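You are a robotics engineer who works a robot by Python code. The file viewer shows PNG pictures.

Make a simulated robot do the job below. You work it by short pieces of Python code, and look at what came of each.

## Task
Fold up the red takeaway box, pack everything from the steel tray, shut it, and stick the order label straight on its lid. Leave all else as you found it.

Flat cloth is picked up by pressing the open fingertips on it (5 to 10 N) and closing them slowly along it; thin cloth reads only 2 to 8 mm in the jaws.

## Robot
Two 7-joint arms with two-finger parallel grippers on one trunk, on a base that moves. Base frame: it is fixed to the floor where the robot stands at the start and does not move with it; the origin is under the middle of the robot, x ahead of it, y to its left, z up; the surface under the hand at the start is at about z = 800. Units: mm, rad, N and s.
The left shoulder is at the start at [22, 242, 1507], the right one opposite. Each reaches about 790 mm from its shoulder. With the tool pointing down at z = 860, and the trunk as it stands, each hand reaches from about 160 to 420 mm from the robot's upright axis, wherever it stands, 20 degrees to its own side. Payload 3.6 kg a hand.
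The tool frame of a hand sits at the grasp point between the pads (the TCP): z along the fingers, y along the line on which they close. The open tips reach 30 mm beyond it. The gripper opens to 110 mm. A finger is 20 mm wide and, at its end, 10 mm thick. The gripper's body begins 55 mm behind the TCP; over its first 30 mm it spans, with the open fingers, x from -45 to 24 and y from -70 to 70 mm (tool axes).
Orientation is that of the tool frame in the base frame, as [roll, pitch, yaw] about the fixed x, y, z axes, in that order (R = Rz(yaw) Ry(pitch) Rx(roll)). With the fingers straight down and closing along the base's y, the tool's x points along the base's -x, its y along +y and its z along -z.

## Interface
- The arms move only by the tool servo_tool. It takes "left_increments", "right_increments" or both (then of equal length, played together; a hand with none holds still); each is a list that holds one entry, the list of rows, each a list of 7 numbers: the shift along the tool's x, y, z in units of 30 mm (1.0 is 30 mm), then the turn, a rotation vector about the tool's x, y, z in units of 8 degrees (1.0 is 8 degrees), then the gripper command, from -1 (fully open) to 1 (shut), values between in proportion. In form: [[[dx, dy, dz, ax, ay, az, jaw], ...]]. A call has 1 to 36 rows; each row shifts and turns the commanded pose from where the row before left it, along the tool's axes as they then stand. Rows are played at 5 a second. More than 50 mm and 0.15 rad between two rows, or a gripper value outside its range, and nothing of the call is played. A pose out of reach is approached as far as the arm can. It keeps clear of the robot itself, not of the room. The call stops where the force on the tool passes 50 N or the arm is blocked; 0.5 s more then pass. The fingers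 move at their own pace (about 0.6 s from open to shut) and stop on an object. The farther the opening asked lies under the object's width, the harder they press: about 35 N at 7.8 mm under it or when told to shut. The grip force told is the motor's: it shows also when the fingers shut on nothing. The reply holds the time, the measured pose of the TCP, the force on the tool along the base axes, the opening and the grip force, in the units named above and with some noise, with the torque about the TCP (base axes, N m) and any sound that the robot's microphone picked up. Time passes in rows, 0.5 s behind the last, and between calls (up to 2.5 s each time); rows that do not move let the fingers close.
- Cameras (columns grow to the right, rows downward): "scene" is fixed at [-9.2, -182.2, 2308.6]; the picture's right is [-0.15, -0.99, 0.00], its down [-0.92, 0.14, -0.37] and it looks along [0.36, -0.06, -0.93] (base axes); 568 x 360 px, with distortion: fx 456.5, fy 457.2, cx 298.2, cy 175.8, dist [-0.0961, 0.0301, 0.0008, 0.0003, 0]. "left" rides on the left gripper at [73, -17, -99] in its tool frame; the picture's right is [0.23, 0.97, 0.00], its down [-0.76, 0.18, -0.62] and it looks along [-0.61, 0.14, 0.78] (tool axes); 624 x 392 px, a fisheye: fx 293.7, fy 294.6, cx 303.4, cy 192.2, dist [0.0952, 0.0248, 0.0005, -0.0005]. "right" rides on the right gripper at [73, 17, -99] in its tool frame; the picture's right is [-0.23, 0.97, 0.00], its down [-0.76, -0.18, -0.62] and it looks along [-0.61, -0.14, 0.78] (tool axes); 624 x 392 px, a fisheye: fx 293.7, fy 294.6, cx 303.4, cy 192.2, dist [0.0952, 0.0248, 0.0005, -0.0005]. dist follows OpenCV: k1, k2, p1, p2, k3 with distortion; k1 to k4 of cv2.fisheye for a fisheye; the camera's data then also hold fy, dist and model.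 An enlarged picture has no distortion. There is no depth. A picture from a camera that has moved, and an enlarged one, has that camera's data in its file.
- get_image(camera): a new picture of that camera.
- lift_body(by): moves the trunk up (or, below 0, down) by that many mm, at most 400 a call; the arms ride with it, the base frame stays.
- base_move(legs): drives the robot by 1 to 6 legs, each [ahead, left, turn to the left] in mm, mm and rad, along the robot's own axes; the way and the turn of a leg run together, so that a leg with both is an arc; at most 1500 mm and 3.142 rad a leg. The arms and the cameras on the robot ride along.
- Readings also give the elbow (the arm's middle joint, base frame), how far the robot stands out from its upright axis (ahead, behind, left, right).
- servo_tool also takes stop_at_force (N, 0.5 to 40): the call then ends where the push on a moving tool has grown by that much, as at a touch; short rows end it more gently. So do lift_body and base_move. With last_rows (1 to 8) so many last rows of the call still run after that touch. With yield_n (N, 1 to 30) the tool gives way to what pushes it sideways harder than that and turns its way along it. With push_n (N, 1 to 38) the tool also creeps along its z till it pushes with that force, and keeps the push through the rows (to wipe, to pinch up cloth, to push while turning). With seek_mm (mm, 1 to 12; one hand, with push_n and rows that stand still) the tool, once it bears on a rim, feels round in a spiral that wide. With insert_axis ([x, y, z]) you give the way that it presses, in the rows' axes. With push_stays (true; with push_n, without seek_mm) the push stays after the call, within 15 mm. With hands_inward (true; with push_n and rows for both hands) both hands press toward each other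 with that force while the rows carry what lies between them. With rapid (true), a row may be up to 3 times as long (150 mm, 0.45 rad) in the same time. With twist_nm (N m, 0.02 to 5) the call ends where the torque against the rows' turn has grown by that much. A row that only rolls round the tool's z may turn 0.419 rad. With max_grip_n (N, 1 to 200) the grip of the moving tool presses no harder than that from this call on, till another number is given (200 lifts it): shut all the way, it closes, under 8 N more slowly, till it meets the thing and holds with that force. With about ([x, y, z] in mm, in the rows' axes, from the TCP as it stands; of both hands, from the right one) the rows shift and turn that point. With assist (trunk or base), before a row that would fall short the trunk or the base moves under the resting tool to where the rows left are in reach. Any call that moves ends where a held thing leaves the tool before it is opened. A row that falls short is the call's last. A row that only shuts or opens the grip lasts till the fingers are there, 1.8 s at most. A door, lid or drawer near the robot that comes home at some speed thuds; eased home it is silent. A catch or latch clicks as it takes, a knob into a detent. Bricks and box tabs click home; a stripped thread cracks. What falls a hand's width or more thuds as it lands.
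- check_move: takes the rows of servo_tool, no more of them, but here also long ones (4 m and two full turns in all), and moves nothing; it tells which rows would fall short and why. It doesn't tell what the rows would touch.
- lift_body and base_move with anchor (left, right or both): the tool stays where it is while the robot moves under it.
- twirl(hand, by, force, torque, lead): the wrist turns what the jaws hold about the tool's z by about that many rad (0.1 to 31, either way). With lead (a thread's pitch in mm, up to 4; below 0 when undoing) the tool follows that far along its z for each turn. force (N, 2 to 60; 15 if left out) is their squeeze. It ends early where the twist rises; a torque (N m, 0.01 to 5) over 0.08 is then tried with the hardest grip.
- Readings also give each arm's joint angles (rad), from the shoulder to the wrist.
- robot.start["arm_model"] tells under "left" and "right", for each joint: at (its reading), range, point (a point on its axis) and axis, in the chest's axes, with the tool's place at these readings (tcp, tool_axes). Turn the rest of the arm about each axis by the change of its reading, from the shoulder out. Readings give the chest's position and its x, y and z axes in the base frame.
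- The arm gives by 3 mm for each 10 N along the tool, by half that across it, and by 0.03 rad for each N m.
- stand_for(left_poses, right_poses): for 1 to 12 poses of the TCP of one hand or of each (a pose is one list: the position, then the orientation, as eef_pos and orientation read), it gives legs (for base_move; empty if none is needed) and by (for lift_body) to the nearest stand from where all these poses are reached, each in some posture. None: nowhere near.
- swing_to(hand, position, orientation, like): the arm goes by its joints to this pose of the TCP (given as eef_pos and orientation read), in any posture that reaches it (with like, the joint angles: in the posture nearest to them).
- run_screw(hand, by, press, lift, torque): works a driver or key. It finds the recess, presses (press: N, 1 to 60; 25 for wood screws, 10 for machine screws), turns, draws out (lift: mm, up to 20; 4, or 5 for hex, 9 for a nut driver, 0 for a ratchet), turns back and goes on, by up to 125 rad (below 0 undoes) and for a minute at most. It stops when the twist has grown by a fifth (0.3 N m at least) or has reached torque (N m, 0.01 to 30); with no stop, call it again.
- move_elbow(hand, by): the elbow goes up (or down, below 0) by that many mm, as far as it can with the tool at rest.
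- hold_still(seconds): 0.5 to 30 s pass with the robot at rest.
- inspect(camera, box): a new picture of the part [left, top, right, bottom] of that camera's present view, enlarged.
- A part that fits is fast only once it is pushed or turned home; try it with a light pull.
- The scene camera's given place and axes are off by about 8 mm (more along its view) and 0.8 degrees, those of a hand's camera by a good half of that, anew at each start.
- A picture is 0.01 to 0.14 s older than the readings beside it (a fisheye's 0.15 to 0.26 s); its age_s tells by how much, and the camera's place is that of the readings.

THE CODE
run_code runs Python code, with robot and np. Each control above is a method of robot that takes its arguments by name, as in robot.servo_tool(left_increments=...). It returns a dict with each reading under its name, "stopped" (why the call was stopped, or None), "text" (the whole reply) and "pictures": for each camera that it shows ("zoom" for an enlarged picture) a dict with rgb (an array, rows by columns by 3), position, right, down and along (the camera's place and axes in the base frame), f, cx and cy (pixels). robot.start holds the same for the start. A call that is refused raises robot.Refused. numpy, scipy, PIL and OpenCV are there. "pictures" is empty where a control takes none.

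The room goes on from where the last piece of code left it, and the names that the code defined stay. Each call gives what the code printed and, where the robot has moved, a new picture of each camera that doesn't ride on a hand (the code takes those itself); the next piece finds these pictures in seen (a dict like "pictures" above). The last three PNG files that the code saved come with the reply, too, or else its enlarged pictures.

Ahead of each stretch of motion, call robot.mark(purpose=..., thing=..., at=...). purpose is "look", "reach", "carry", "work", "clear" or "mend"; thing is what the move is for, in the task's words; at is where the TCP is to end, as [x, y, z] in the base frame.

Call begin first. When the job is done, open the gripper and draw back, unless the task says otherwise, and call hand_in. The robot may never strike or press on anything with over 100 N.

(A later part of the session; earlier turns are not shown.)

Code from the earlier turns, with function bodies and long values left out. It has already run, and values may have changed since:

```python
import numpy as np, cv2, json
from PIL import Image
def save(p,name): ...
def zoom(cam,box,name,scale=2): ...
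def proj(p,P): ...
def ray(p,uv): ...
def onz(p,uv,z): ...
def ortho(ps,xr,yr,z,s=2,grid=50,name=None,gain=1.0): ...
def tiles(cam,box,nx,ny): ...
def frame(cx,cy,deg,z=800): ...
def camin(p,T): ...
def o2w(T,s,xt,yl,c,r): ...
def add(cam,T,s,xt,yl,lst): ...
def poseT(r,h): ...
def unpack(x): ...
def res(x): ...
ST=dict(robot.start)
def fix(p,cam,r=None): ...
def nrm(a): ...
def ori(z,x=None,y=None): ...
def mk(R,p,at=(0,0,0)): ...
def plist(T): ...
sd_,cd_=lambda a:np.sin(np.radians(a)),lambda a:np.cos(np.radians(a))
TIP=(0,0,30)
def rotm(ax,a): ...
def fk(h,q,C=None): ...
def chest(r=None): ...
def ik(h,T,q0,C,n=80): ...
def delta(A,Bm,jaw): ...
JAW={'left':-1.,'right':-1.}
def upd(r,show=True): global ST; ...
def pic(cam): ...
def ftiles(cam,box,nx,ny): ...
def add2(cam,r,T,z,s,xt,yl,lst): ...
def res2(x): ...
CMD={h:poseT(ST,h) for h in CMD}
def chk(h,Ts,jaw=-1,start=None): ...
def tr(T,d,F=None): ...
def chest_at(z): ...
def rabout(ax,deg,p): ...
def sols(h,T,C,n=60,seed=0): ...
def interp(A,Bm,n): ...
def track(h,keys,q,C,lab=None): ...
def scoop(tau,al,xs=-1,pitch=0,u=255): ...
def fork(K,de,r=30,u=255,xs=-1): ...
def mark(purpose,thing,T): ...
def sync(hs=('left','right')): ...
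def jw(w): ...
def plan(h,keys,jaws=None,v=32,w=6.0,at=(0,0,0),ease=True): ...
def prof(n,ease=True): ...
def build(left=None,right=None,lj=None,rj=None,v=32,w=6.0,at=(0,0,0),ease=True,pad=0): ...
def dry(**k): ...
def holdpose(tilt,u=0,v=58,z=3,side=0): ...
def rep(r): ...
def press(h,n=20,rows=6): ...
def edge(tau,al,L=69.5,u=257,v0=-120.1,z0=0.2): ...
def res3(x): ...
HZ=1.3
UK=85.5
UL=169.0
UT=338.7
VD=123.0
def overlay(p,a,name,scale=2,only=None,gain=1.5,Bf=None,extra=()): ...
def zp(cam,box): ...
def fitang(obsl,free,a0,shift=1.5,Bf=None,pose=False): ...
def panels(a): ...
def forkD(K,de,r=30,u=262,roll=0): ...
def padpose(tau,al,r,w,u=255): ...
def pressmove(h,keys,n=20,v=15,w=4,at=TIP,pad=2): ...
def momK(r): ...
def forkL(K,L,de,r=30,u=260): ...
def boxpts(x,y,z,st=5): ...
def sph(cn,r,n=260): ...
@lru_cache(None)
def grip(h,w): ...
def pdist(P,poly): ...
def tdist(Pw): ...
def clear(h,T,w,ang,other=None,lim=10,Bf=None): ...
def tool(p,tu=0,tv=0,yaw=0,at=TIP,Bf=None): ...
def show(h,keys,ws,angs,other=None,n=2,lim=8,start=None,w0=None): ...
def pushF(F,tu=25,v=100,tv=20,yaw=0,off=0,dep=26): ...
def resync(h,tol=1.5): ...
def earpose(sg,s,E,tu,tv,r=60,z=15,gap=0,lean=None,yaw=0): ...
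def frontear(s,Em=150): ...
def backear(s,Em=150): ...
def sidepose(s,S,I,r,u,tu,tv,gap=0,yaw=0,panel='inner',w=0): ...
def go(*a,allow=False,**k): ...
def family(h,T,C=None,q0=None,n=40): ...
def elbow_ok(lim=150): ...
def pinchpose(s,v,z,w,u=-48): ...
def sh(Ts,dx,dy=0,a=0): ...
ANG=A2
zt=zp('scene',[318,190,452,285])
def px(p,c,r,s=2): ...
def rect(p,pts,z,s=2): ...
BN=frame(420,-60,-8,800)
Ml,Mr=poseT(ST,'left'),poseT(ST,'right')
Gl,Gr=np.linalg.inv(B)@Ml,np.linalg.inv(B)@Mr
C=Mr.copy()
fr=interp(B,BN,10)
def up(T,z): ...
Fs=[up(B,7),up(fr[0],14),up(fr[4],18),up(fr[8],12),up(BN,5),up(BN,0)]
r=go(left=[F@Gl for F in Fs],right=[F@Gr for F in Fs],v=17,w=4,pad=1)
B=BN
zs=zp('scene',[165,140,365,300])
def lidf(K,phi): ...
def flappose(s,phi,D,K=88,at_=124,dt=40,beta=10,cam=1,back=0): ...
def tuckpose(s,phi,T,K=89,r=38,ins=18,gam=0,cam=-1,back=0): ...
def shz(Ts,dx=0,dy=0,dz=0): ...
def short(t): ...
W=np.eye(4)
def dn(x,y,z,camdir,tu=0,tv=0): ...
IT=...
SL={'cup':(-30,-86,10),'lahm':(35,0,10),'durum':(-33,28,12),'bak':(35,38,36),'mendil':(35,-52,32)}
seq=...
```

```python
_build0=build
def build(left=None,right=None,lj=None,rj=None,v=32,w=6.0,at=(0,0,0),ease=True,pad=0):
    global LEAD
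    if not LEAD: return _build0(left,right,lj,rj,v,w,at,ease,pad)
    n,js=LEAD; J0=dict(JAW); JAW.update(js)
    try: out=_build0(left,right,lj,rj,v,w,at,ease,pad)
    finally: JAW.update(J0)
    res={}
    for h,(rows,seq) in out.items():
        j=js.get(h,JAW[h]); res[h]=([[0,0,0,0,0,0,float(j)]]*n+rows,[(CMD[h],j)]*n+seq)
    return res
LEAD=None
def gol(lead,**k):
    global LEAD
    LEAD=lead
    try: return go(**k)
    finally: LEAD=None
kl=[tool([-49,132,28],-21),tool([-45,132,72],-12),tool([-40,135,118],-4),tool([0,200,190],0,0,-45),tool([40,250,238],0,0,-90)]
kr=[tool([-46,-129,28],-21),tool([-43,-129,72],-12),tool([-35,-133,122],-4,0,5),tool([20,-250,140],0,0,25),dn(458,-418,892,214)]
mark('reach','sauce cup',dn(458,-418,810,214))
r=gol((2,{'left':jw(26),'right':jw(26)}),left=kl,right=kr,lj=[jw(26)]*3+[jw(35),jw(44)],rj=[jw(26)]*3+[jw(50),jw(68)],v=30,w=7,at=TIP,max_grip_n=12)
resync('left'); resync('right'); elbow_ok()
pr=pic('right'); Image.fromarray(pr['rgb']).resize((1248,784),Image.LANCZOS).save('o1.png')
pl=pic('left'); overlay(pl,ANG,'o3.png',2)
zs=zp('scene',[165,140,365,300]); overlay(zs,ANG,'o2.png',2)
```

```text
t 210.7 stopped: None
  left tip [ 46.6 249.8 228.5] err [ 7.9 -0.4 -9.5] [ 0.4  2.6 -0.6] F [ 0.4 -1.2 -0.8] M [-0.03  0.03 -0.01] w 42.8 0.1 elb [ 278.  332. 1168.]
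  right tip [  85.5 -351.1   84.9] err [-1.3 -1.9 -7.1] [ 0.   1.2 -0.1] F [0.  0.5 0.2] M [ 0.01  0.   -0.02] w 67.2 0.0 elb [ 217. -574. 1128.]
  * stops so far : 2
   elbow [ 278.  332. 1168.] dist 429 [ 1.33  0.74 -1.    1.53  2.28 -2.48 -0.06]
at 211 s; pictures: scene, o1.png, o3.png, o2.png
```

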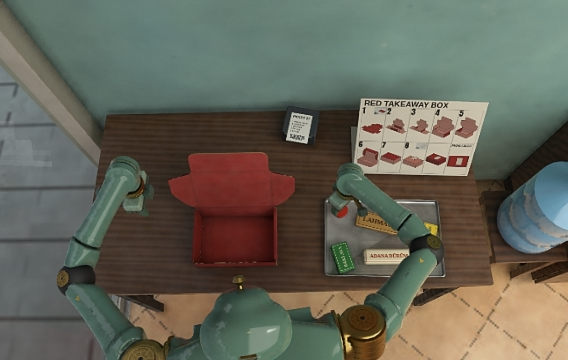

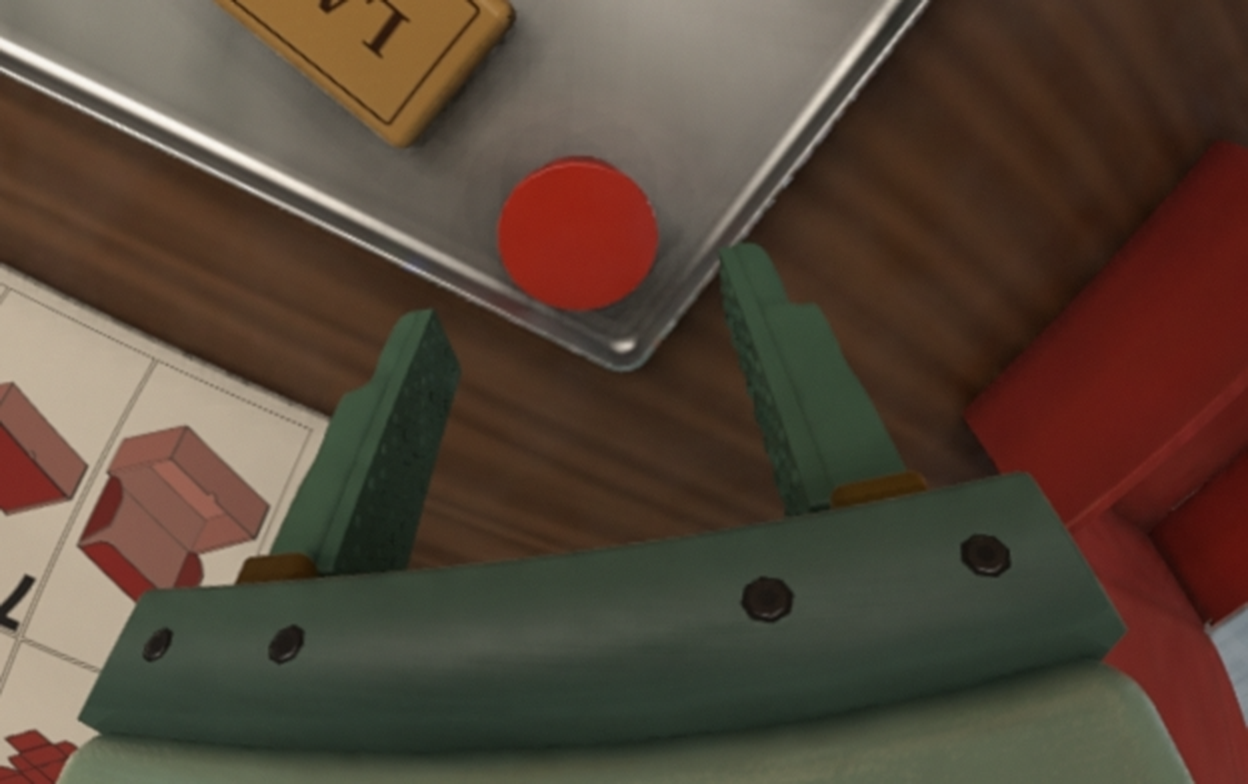

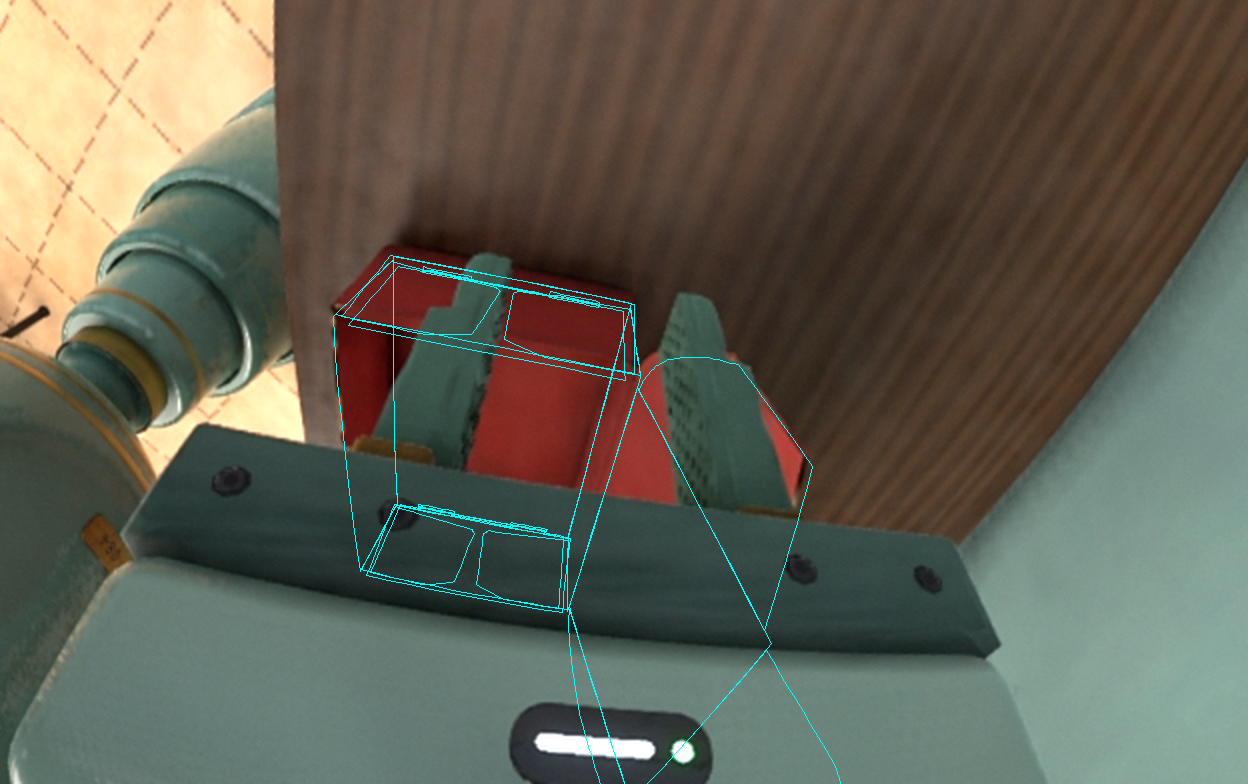

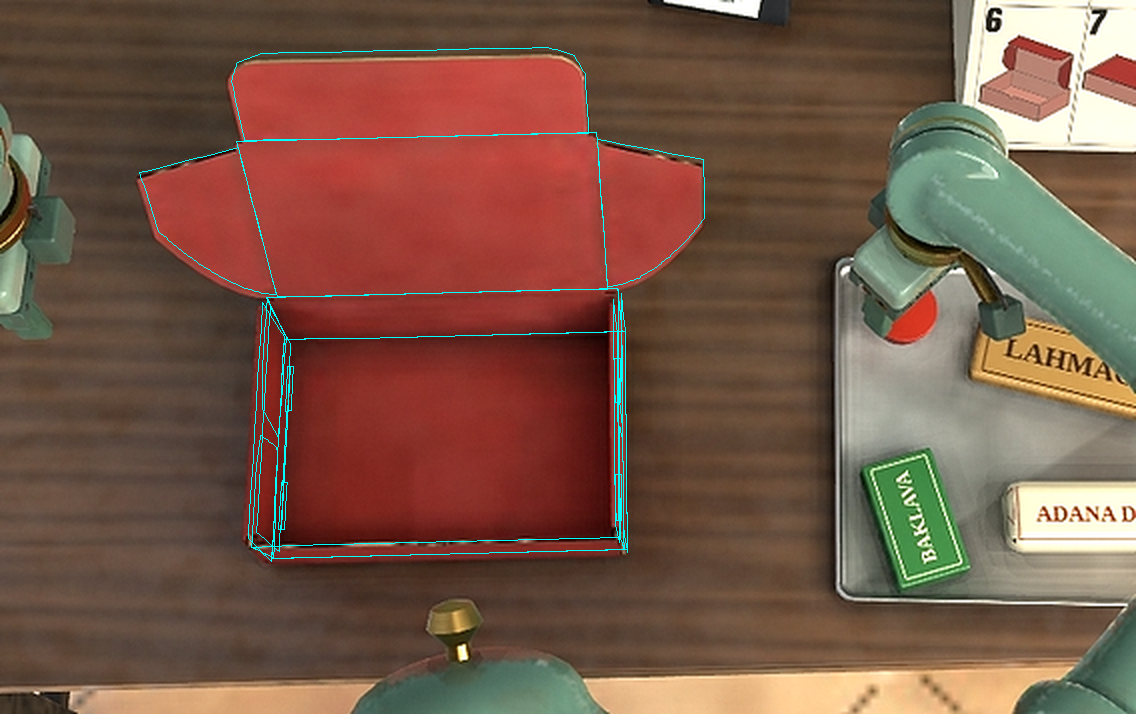

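```python
def tri(obs):
    A_=np.zeros((3,3)); b=np.zeros(3); L=[]
    for p,c,r,s in obs:
        d=ray(p,px(p,c,r,s)); M=np.eye(3)-np.outer(d,d); w=1/max(np.linalg.norm(p['position']-[400,-400,830])/600,1)**2; A_+=w*M; b+=w*M@p['position']; L.append((M,p['position']))
    X=np.linalg.solve(A_,b); print(X.round(1),'miss',[np.linalg.norm(M@(X-c)).round(1) for M,c in L]); return X
cup=tri([(pr,578,236,2),(zt,228,146,2)])
lc=tri([(pr,388,124,2),(zt,376,157,2)])
for z in(cup[2],830,835,840): 
    P=[onz(pr,px(pr,*q),z) for q in[(498,236),(659,236),(578,161),(578,311)]]; print(z,np.mean(P,0).round(1),np.linalg.norm(P[0]-P[1]).round(1),np.linalg.norm(P[2]-P[3]).round(1))
obs=[(zs,2,[('lid',1,594,137),('lid',2,238,146),('dustl',7,138,180),('dustr',7,702,164),('front',1,627,543),('front',2,246,551),('front',3,272,563),('front',0,626,555),('back',1,616,291),('base',2,289,343),('tuck',3,548,56),('tuck',4,262,62)]),
     (pl,2,[('sidel',0,390,244),('sidel',1,633,293),('front',2,333,305)])]
A2,B2=fitang(obs,['K','L','F','Dr','Dl','T'],ANG,shift=1.0,pose=True)
overlay(zs,A2,'o2.png',2,Bf=B2); overlay(pl,A2,'o3.png',2,Bf=B2)
zc=zp('right',[230,50,350,180]); Image.fromarray(zc['rgb']).save('o1.png')
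```

```text
[ 462.9 -420.2  822.2] miss [np.float64(0.2), np.float64(1.3)]
[ 422.2 -470.1  901.1] miss [np.float64(0.1), np.float64(0.7)]
822.2048667694033 [ 463.8 -419.9  822.2] 54.7 55.1
830 [ 460.6 -420.9  830. ] 52.4 52.8
835 [ 458.6 -421.5  835. ] 50.9 51.3
840 [ 456.6 -422.1  840. ] 49.5 49.9
{'K': (np.float64(83.8), np.float64(0.4)), 'L': (np.float64(-13.1), np.float64(0.7)), 'F': (np.float64(84.3), np.float64(0.3)), 'Dr': (np.float64(-2.4), np.float64(0.6)), 'Dl': (np.float64(0.8), np.float64(0.6)), 'T': (np.float64(-2.8), np.float64(0.7))} rest [ 0.7  3.2 -0.3 -0.7 -3.2  3.1 -3.   3.2 -0.1] rms 2.92
at 211 s; pictures: o2.png, o3.png, o1.png
```

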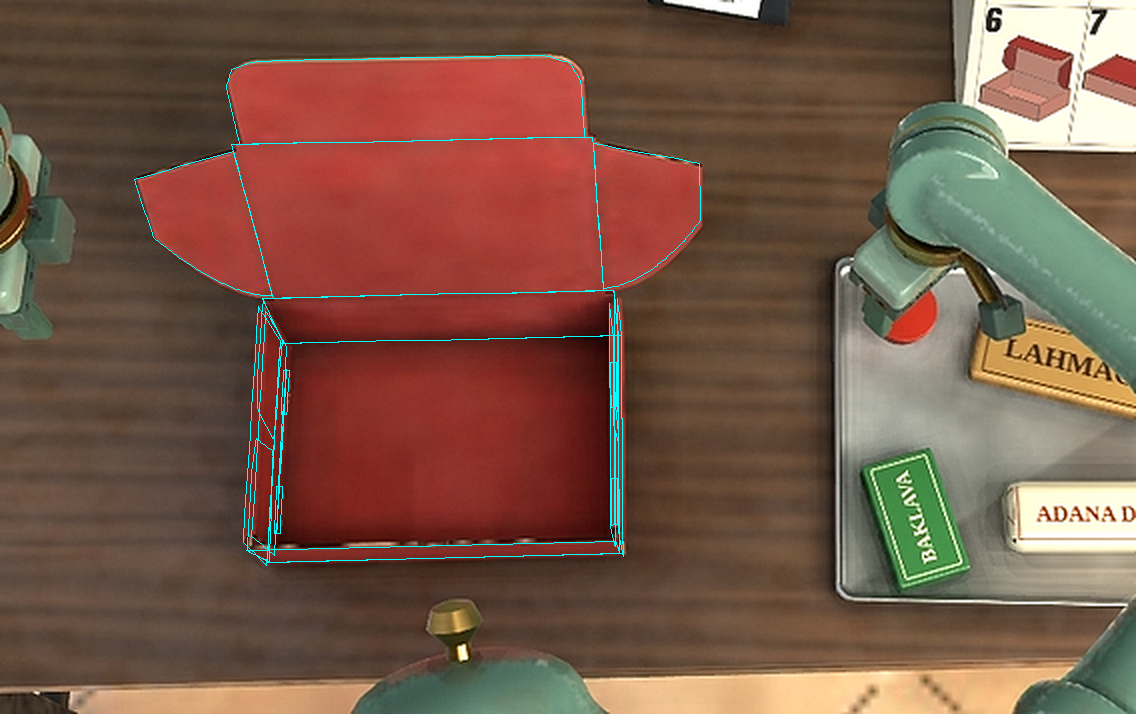

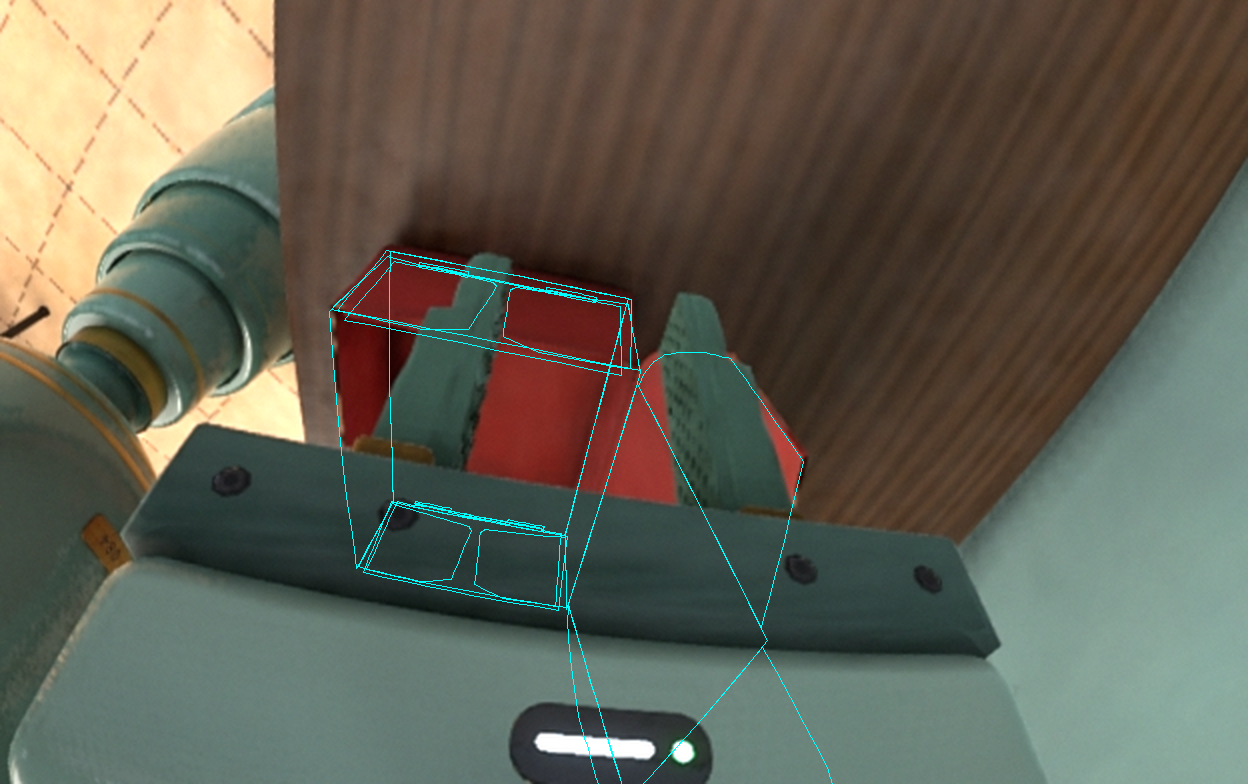

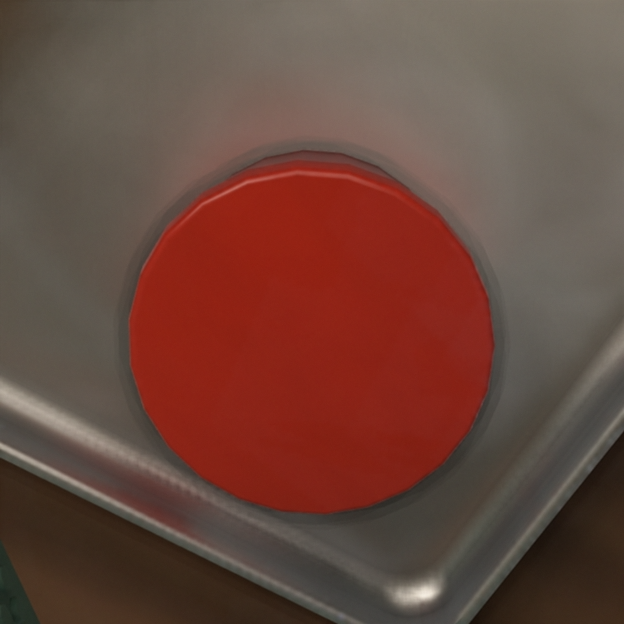

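```python
B=B2; ANG=A2; Bi=np.linalg.inv(B)
def shut(h,n=4,**k):
    r=robot.servo_tool(**{h+'_increments':[[[0,0,0,0,0,0,1.0]]*n]},**k); JAW[h]=1.0; upd(r); return r
def tipB(T): return (Bi@T@[0,0,30,1])[:3]
G=dn(459.5,-420.5,812,214)
r=go(right=[dn(459.5,-420.5,850,214),G],rj=jw(66),v=16,at=TIP)
r=shut('right',2,max_grip_n=12)
g=tipB(G)
kc=[tool([g[0],g[1],45],0,0,42),tool([55,-305,108],0,0,55),tool([-5,-190,122],0,0,80),tool([-29,-98,110],0,0,90),tool([-30,-86,70],0,0,90),tool([-30,-86,12],0,0,90)]
show('right',kc,[52]*6,[ANG]*6,n=2,lim=25,other=(poseT(ST,'left'),44))
pr=pic('right'); Image.fromarray(pr['rgb']).save('o1.png')
```

```text
t 212.9 stopped: None
  left tip [ 49.1 246.5 228.4] err [-0.2 -0.2 -0.1] [-0.  -0.   0.1] F [-0.4  0.2  0.4] M [-0.02  0.01  0.  ] w 42.8 0.0 elb [ 279.  330. 1167.]
  right tip [  91.  -354.5    9.9] err [-1.7 -0.  -2.1] [0.  0.3 0.1] F [-0.  -0.4 -0.1] M [ 0.02 -0.04  0.02] w 70.7 0.0 elb [ 211. -558. 1098.]
  * stops so far : 2
t 214.7 stopped: None
  left tip [ 49.2 246.5 228.4] err [-0.1 -0.2 -0.1] [-0.  -0.   0.1] F [-0.   0.1 -0.4] M [ 0.   -0.01 -0.01] w 42.8 0.1 elb [ 279.  330. 1167.]
  right tip [  91.4 -354.4   10.1] err [-1.4  0.1 -1.9] [-0.   0.2  0.1] F [-0.1 -1.1 -0.1] M [-0.06 -0.02  0.04] w 51.8 9.7 elb [ 211. -558. 1098.]
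  * left_mean force : [0.11, 0.01, 0.1]
  * right_mean force : [0.0, 0.12, -0.01]
  * stops so far : 2
[  93. -354.   28.] 
[  93. -354.   45.] 
[  74. -330.   76.] 
[  55. -305.  108.] 
[  25. -248.  115.] 
[  -5. -190.  122.] 
[ -17. -144.  116.] 
[-29. -98. 110.] 
[-29. -92.  90.] tip-innerr:24
[-30. -86.  70.] tip-front:25 shank-front:24
[-30. -86.  41.] tip-front:22 shank-front:17
[-30. -86.  12.] tip-base:9 tip-front:19 tip-table:12 shank-front:14 body-front:13 body-earbr:24 body-earfr:23 body-sider:24 body-innerr:19
at 215 s; pictures: scene, o1.png
```

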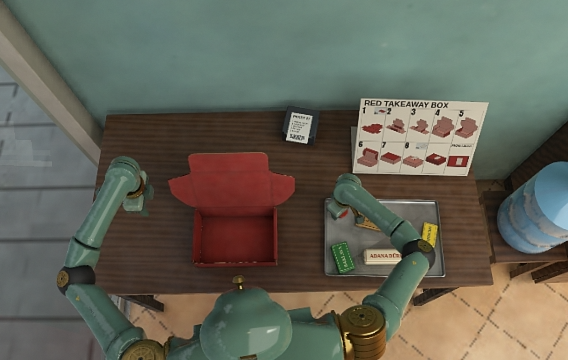

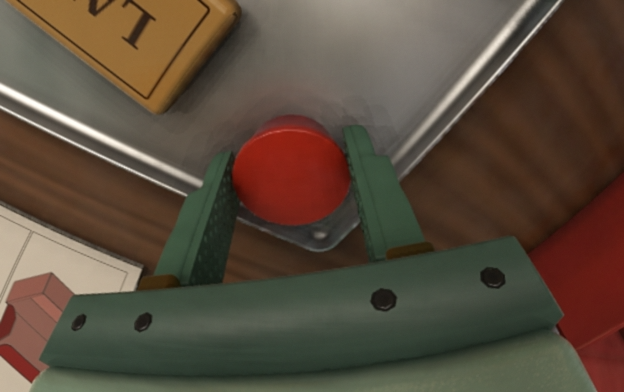

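```python
lf1=tri([(pr,159,95,1),(zt,376,157,2)])
kc[-1]=tool([-30,-86,11.3],0,0,90)
mark('carry','sauce cup',kc[-1])
r=go(right=kc,v=24,w=6,at=TIP)
pr2=pic('right'); overlay(pr2,ANG,'o1.png',2)
zt2=zp('scene',[318,190,452,285]); Image.fromarray(zt2['rgb']).resize((1136,714),Image.LANCZOS).save('t1.png')
```

```text
[ 450.9 -489.4  804.1] miss [np.float64(0.1), np.float64(0.7)]
t 219.1 stopped: None
  left tip [ 49.1 246.6 228.3] err [-0.1 -0.1 -0.2] [-0.  -0.   0.1] F [-0.2 -1.4  0.8] M [-0.02 -0.02  0.  ] w 42.8 0.0 elb [ 279.  330. 1167.]
  right tip [-31.9 -85.1  10.3] err [-1.9  0.9 -1. ] [-0.1  0.   0.3] F [-0.3  0.6 -0.6] M [-0.03 -0.02  0.  ] w 51.8 9.6 elb [ 271. -404. 1042.]
  * stops so far : 2
at 219 s; pictures: scene, o1.png, t1.png
```

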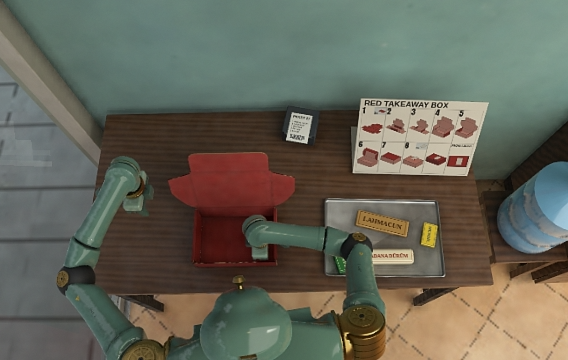

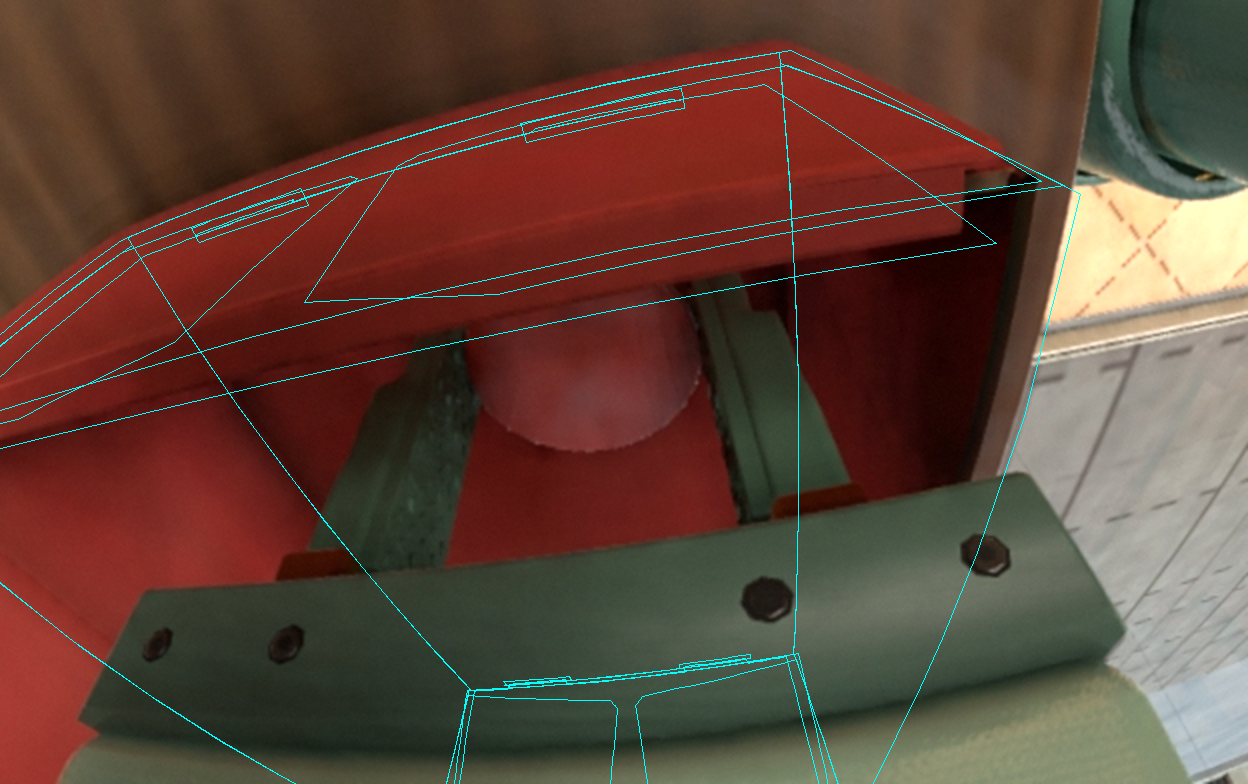

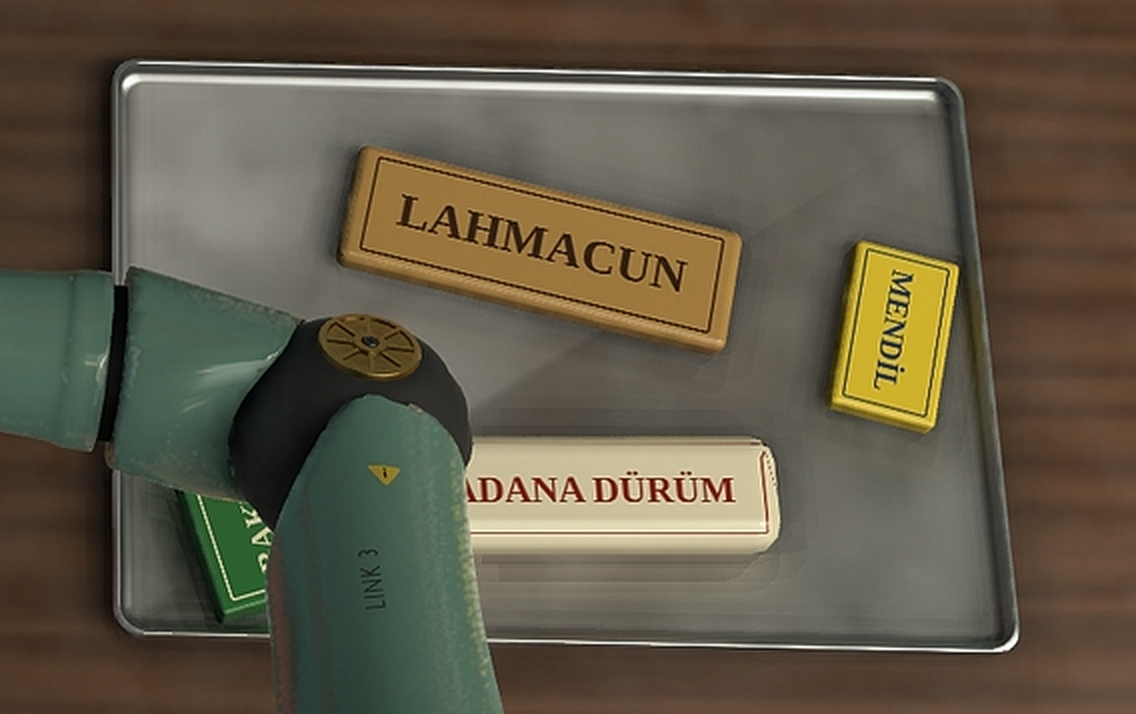

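```python
mark('reach','lahmacun',dn(390,-550,810,246.7))
k=[tool([-30,-86,50],0,0,90),tool([-30,-92,108],0,0,90),tool([-10,-190,122],0,0,87),dn(392,-450,905,250),dn(390,-550,868,246.7)]
r=gol((2,{'right':jw(63)}),right=k,rj=[jw(63),jw(63),jw(70),jw(78),jw(78)],v=32,w=7,at=TIP)
pr=pic('right'); Image.fromarray(pr['rgb']).resize((1248,784),Image.LANCZOS).save('o1.png')
zs=zp('scene',[165,140,365,300]); overlay(zs,ANG,'o2.png',2)
```

```text
t 223.8 stopped: None
  left tip [ 49.1 246.5 228.4] err [-0.2 -0.2 -0.1] [-0.  -0.   0.1] F [-0.2 -0.1  0.3] M [-0.01 -0.03  0.02] w 42.8 0.0 elb [ 279.  330. 1167.]
  right tip [  43.1 -491.3   68.8] err [1.  1.  0.8] [0.2 0.4 0.4] F [ 0.1  0.3 -0.5] M [-0.01 -0.02  0.01] w 77.9 0.1 elb [ 123. -636. 1155.]
  * stops so far : 2
at 224 s; pictures: scene, o1.png, o2.png
```

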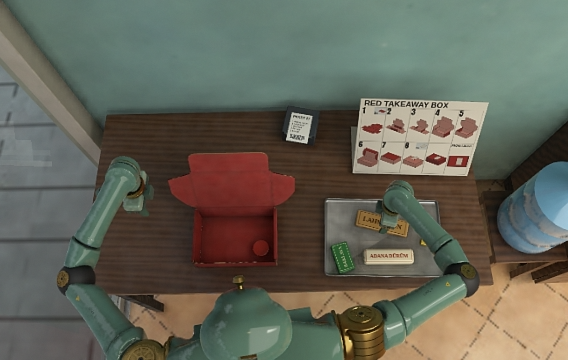

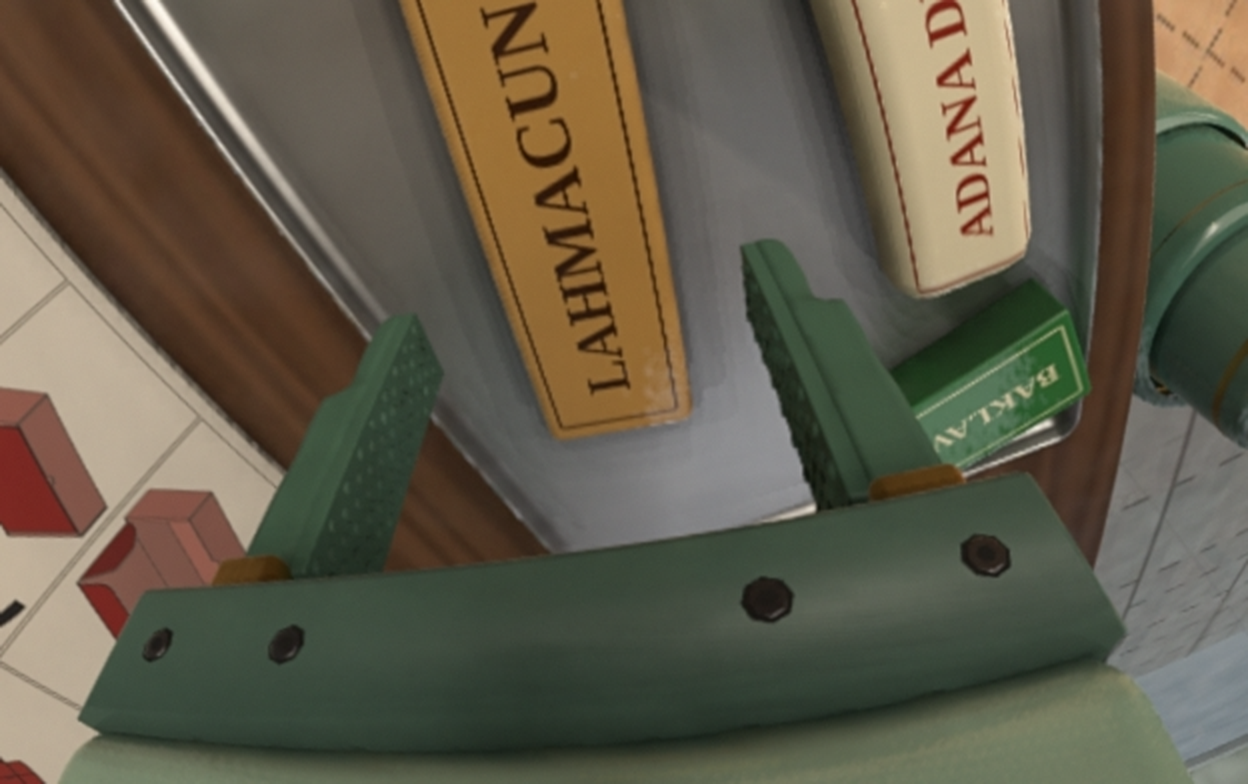

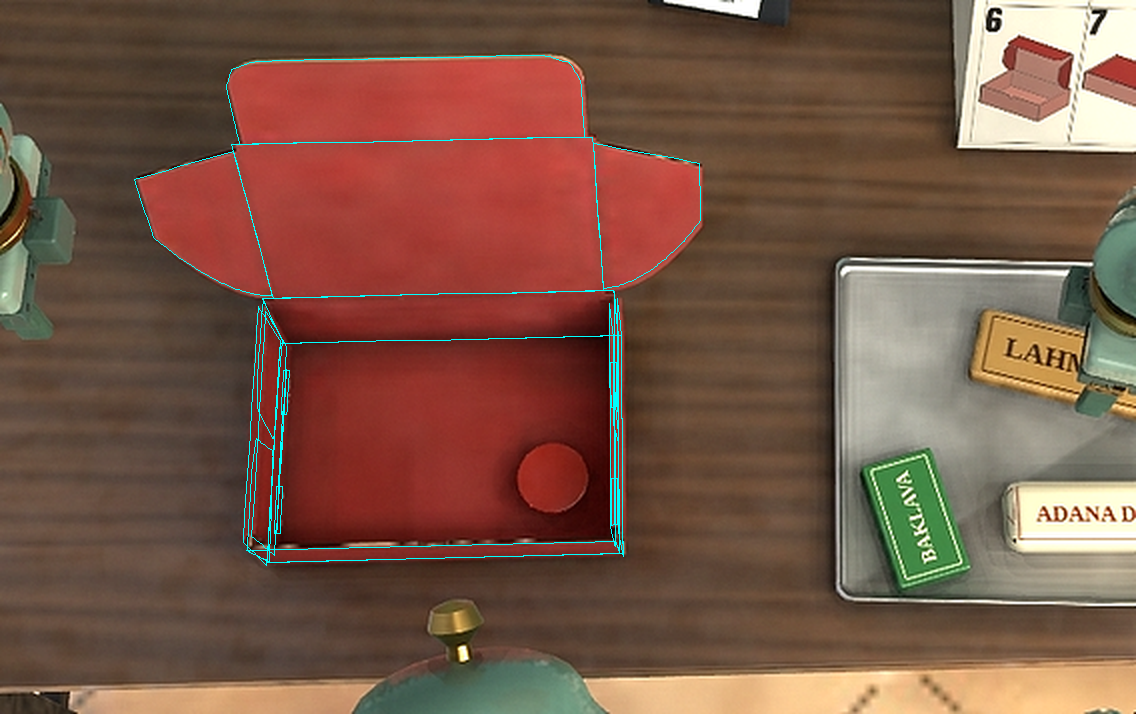

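```python
print('lahm'); a1=tri([(pr,562,425,2),(zt,376,157,2)]); a2=tri([(pr,676,408,2),(zt,359,250,2)]); a3=tri([(pr,546,32,2),(zt,681,291,2)])
print('durum A'); tri([(pr,991,233,2),(zt,452,502,2)])
print('bak'); tri([(pr,1063,318,2),(zt,326,575,2)]); tri([(pr,1032,281,2),(zt,339,591,2)])
print('cup in box',Bi@np.r_[onz(zs,px(zs,552,477),832),1])
ortho(pr,(240,500),(-680,-340),828,s=3,grid=50,name='o1.png')
ortho(zt,(240,500),(-680,-340),828,s=3,grid=50,name='o2.png')
```

```text
lahm
[ 449.1 -488.1  819.1] miss [np.float64(0.5), np.float64(3.1)]
[ 407.3 -469.8  820.3] miss [np.float64(0.6), np.float64(3.9)]
[ 363.3 -603.2  835.7] miss [np.float64(1.1), np.float64(7.4)]
durum A
[ 281.7 -481.2  833.9] miss [np.float64(0.3), np.float64(2.0)]
bak
[ 259.1 -421.5  826.7] miss [np.float64(0.0), np.float64(0.2)]
[ 258.4 -427.1  805.8] miss [np.float64(0.6), np.float64(4.2)]
cup in box [-33.24 -81.56  32.     1.  ]
at 224 s; pictures: o1.png, o2.png
```

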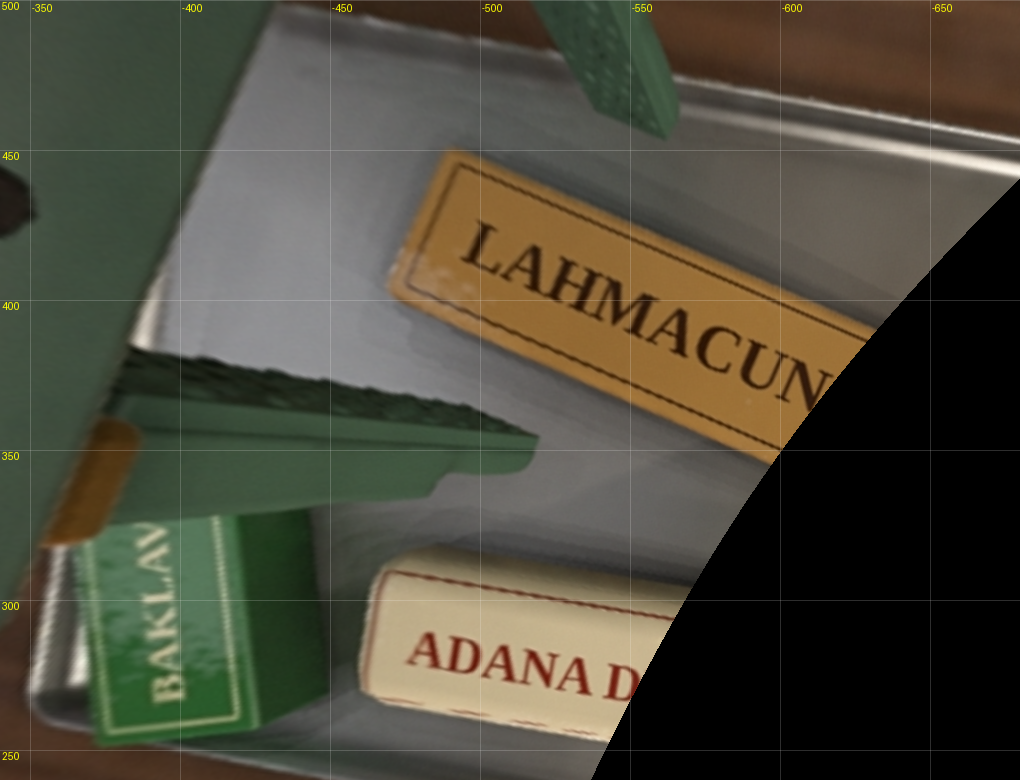

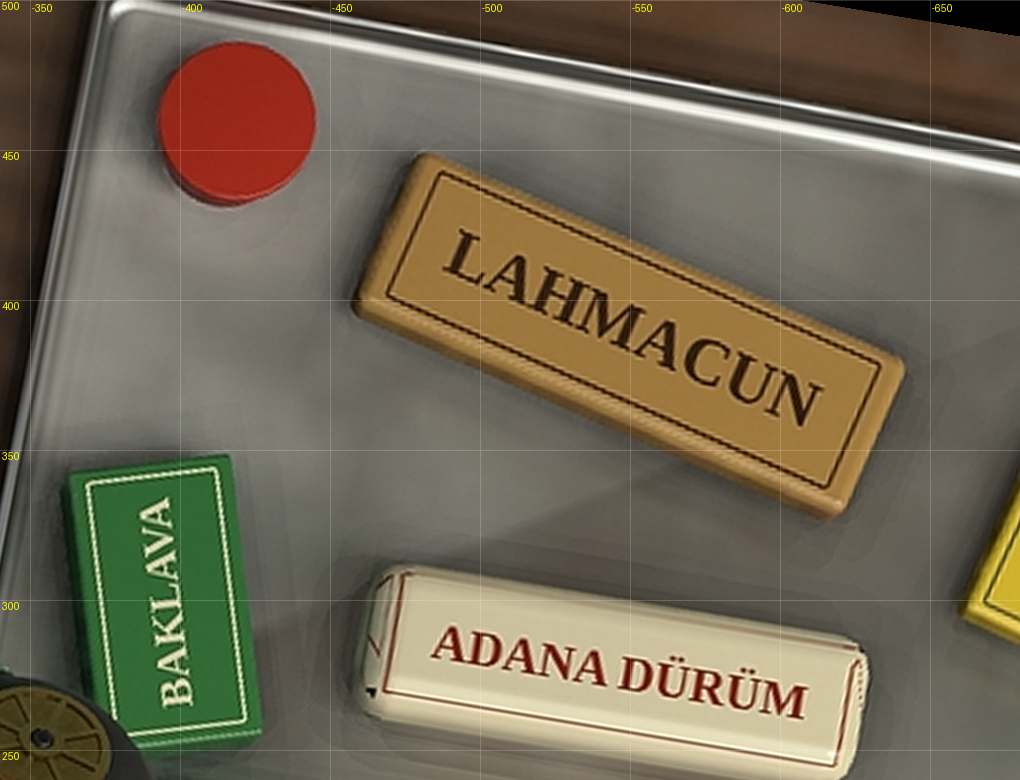

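```python
G=dn(392,-553,807,246.3)
r=go(right=[dn(392,-553,835,246.3),G],rj=jw(76),v=16,at=TIP,show=False)
r=shut('right',2,max_grip_n=14)
zg=(poseT(ST,'right')@[0,0,30,1])[2]-800; print('zg',zg)
assert 48<r['right_grip_width']<64
g=tipB(G)
kc=[tool([g[0],g[1],40],0,0,74.3),tool([25,-400,100],0,0,80),tool([8,-250,120],0,0,88),tool([10,-90,120],0,0,90),tool([24,-8,106],0,0,90),tool([32,-2,70],0,0,90),tool([35,-2,30],0,0,90),tool([35,-2,zg+1.2],0,0,90)]
show('right',kc,[57]*8,[ANG]*8,n=1,lim=25,other=(poseT(ST,'left'),44))
mark('carry','lahmacun',kc[-1])
r=go(right=kc,v=27,w=6,at=TIP)
pr2=pic('right'); overlay(pr2,ANG,'o1.png',2)
```

```text
t 227.6 stopped: None
  left tip [ 49.2 246.4 228.4] err [-0.1 -0.3 -0.1] [-0.  -0.   0.1] F [-0.7 -0.7  0.3] M [-0.01 -0.   -0.01] w 42.8 0.0 elb [ 279.  330. 1167.]
  right tip [  45.4 -495.1    6.6] err [ 0.9  0.  -0.4] [0.1 0.4 0.3] F [-0.   0.1  0.4] M [ 0.03 -0.02  0.01] w 57.8 14.0 elb [ 128. -622. 1129.]
  * left_mean force : [-0.19, 0.02, -0.19]
  * right_mean force : [0.08, -0.11, -0.07]
  * stops so far : 2
zg 6.60087972124029
[  45. -495.   40.] 
[  25. -400.  100.] 
[   8. -250.  120.] 
[ 10. -90. 120.] 
[ 24.  -8. 106.] 
[32. -2. 70.] tip-back:21 tip-lid:23 shank-back:21 shank-lid:19
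[35. -2. 30.] tip-back:14 shank-back:9 shank-lid:12 body-lid:11
[35. -2.  8.] tip-base:5 tip-back:11 tip-table:8 shank-back:6 shank-lid:12 body-back:7 body-lid:4
t 233.3 stopped: None
  left tip [ 49.1 246.7 228.4] err [-0.1 -0.  -0.1] [-0.  -0.   0.1] F [ 0.2  0.8 -0.4] M [-0.   -0.04  0.  ] w 42.8 0.0 elb [ 279.  330. 1167.]
  right tip [32.9 -1.8  8.8] err [-2.   0.1  1. ] [0.2 0.1 0.3] F [ 0.4  0.2 -1. ] M [0.03 0.   0.  ] w 57.8 13.9 elb [ 292. -307. 1066.]
  * stops so far : 2
at 233 s; pictures: scene, o1.png
```

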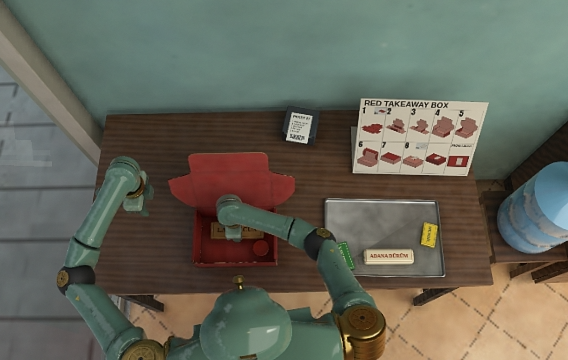

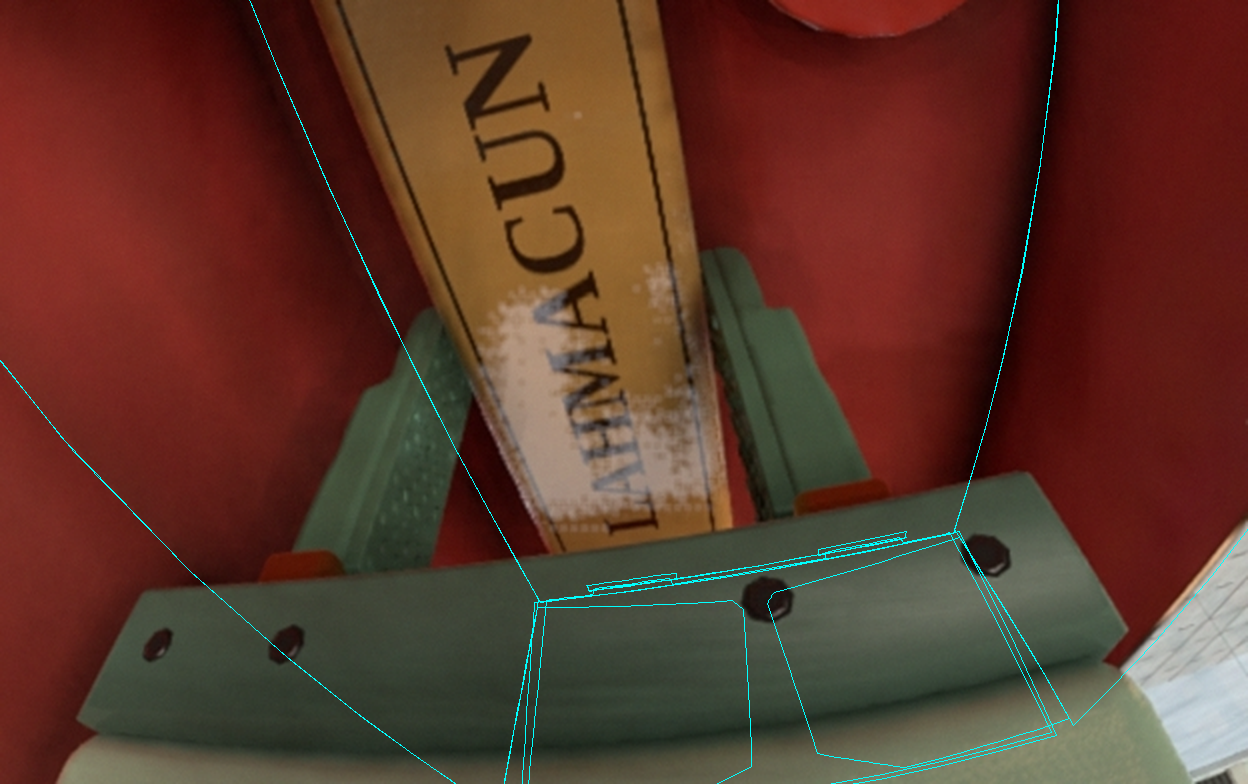

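```python
print('cup edge',Bi@np.r_[onz(pr2,px(pr2,880,36),832),1])
T0=tool([37,-2,6.2],0,0,90)
mark('reach','adana dürüm',dn(275,-546,810,260.6))
k=[tool([37,-2,40],0,0,90),tool([28,-6,85],0,0,90),tool([10,-70,118],0,0,90),tool([-30,-230,120],0,0,90),dn(285,-460,905,261),dn(275,-546,878,260.6)]
rows=[delta(CMD['right'],T0,1.0)]; CMD['right']=T0; JAW['right']=jw(66)
rows+=[[0,0,0,0,0,0,1.0]]+[[0,0,0,0,0,0,jw(66)]]*2
o=build(right=k,rj=[jw(66)]*3+[jw(72)]*3,v=32,w=7,at=TIP); print(short(dry(right=k,v=32,w=7,at=TIP)))
r=robot.servo_tool(right_increments=[rows+o['right'][0]]); CMD['right'],JAW['right']=o['right'][1][-1]; upd(r)
pr=pic('right'); ortho(pr,(200,380),(-680,-340),835,s=3,grid=50,name='o1.png')
zs=zp('scene',[165,140,365,300]); overlay(zs,ANG,'o2.png',2)
```

```text
cup edge [-28.02 -55.57  32.     1.  ]
rows 21 every row is in reach
OK
t 238.9 stopped: None
  left tip [ 49.  246.4 228.5] err [-0.3 -0.3  0. ] [-0.  -0.   0.1] F [-0.7 -0.1 -0.1] M [0.01 0.   0.03] w 42.8 0.0 elb [ 279.  330. 1167.]
  right tip [ -72.  -505.8   76.5] err [ 0.1 -1.2 -1.5] [ 0.2 -0.1  0.2] F [ 0.6 -0.  -0.2] M [-0.02 -0.03 -0.01] w 71.6 0.2 elb [  45. -655. 1246.]
  * stops so far : 2
at 239 s; pictures: scene, o1.png, o2.png
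```

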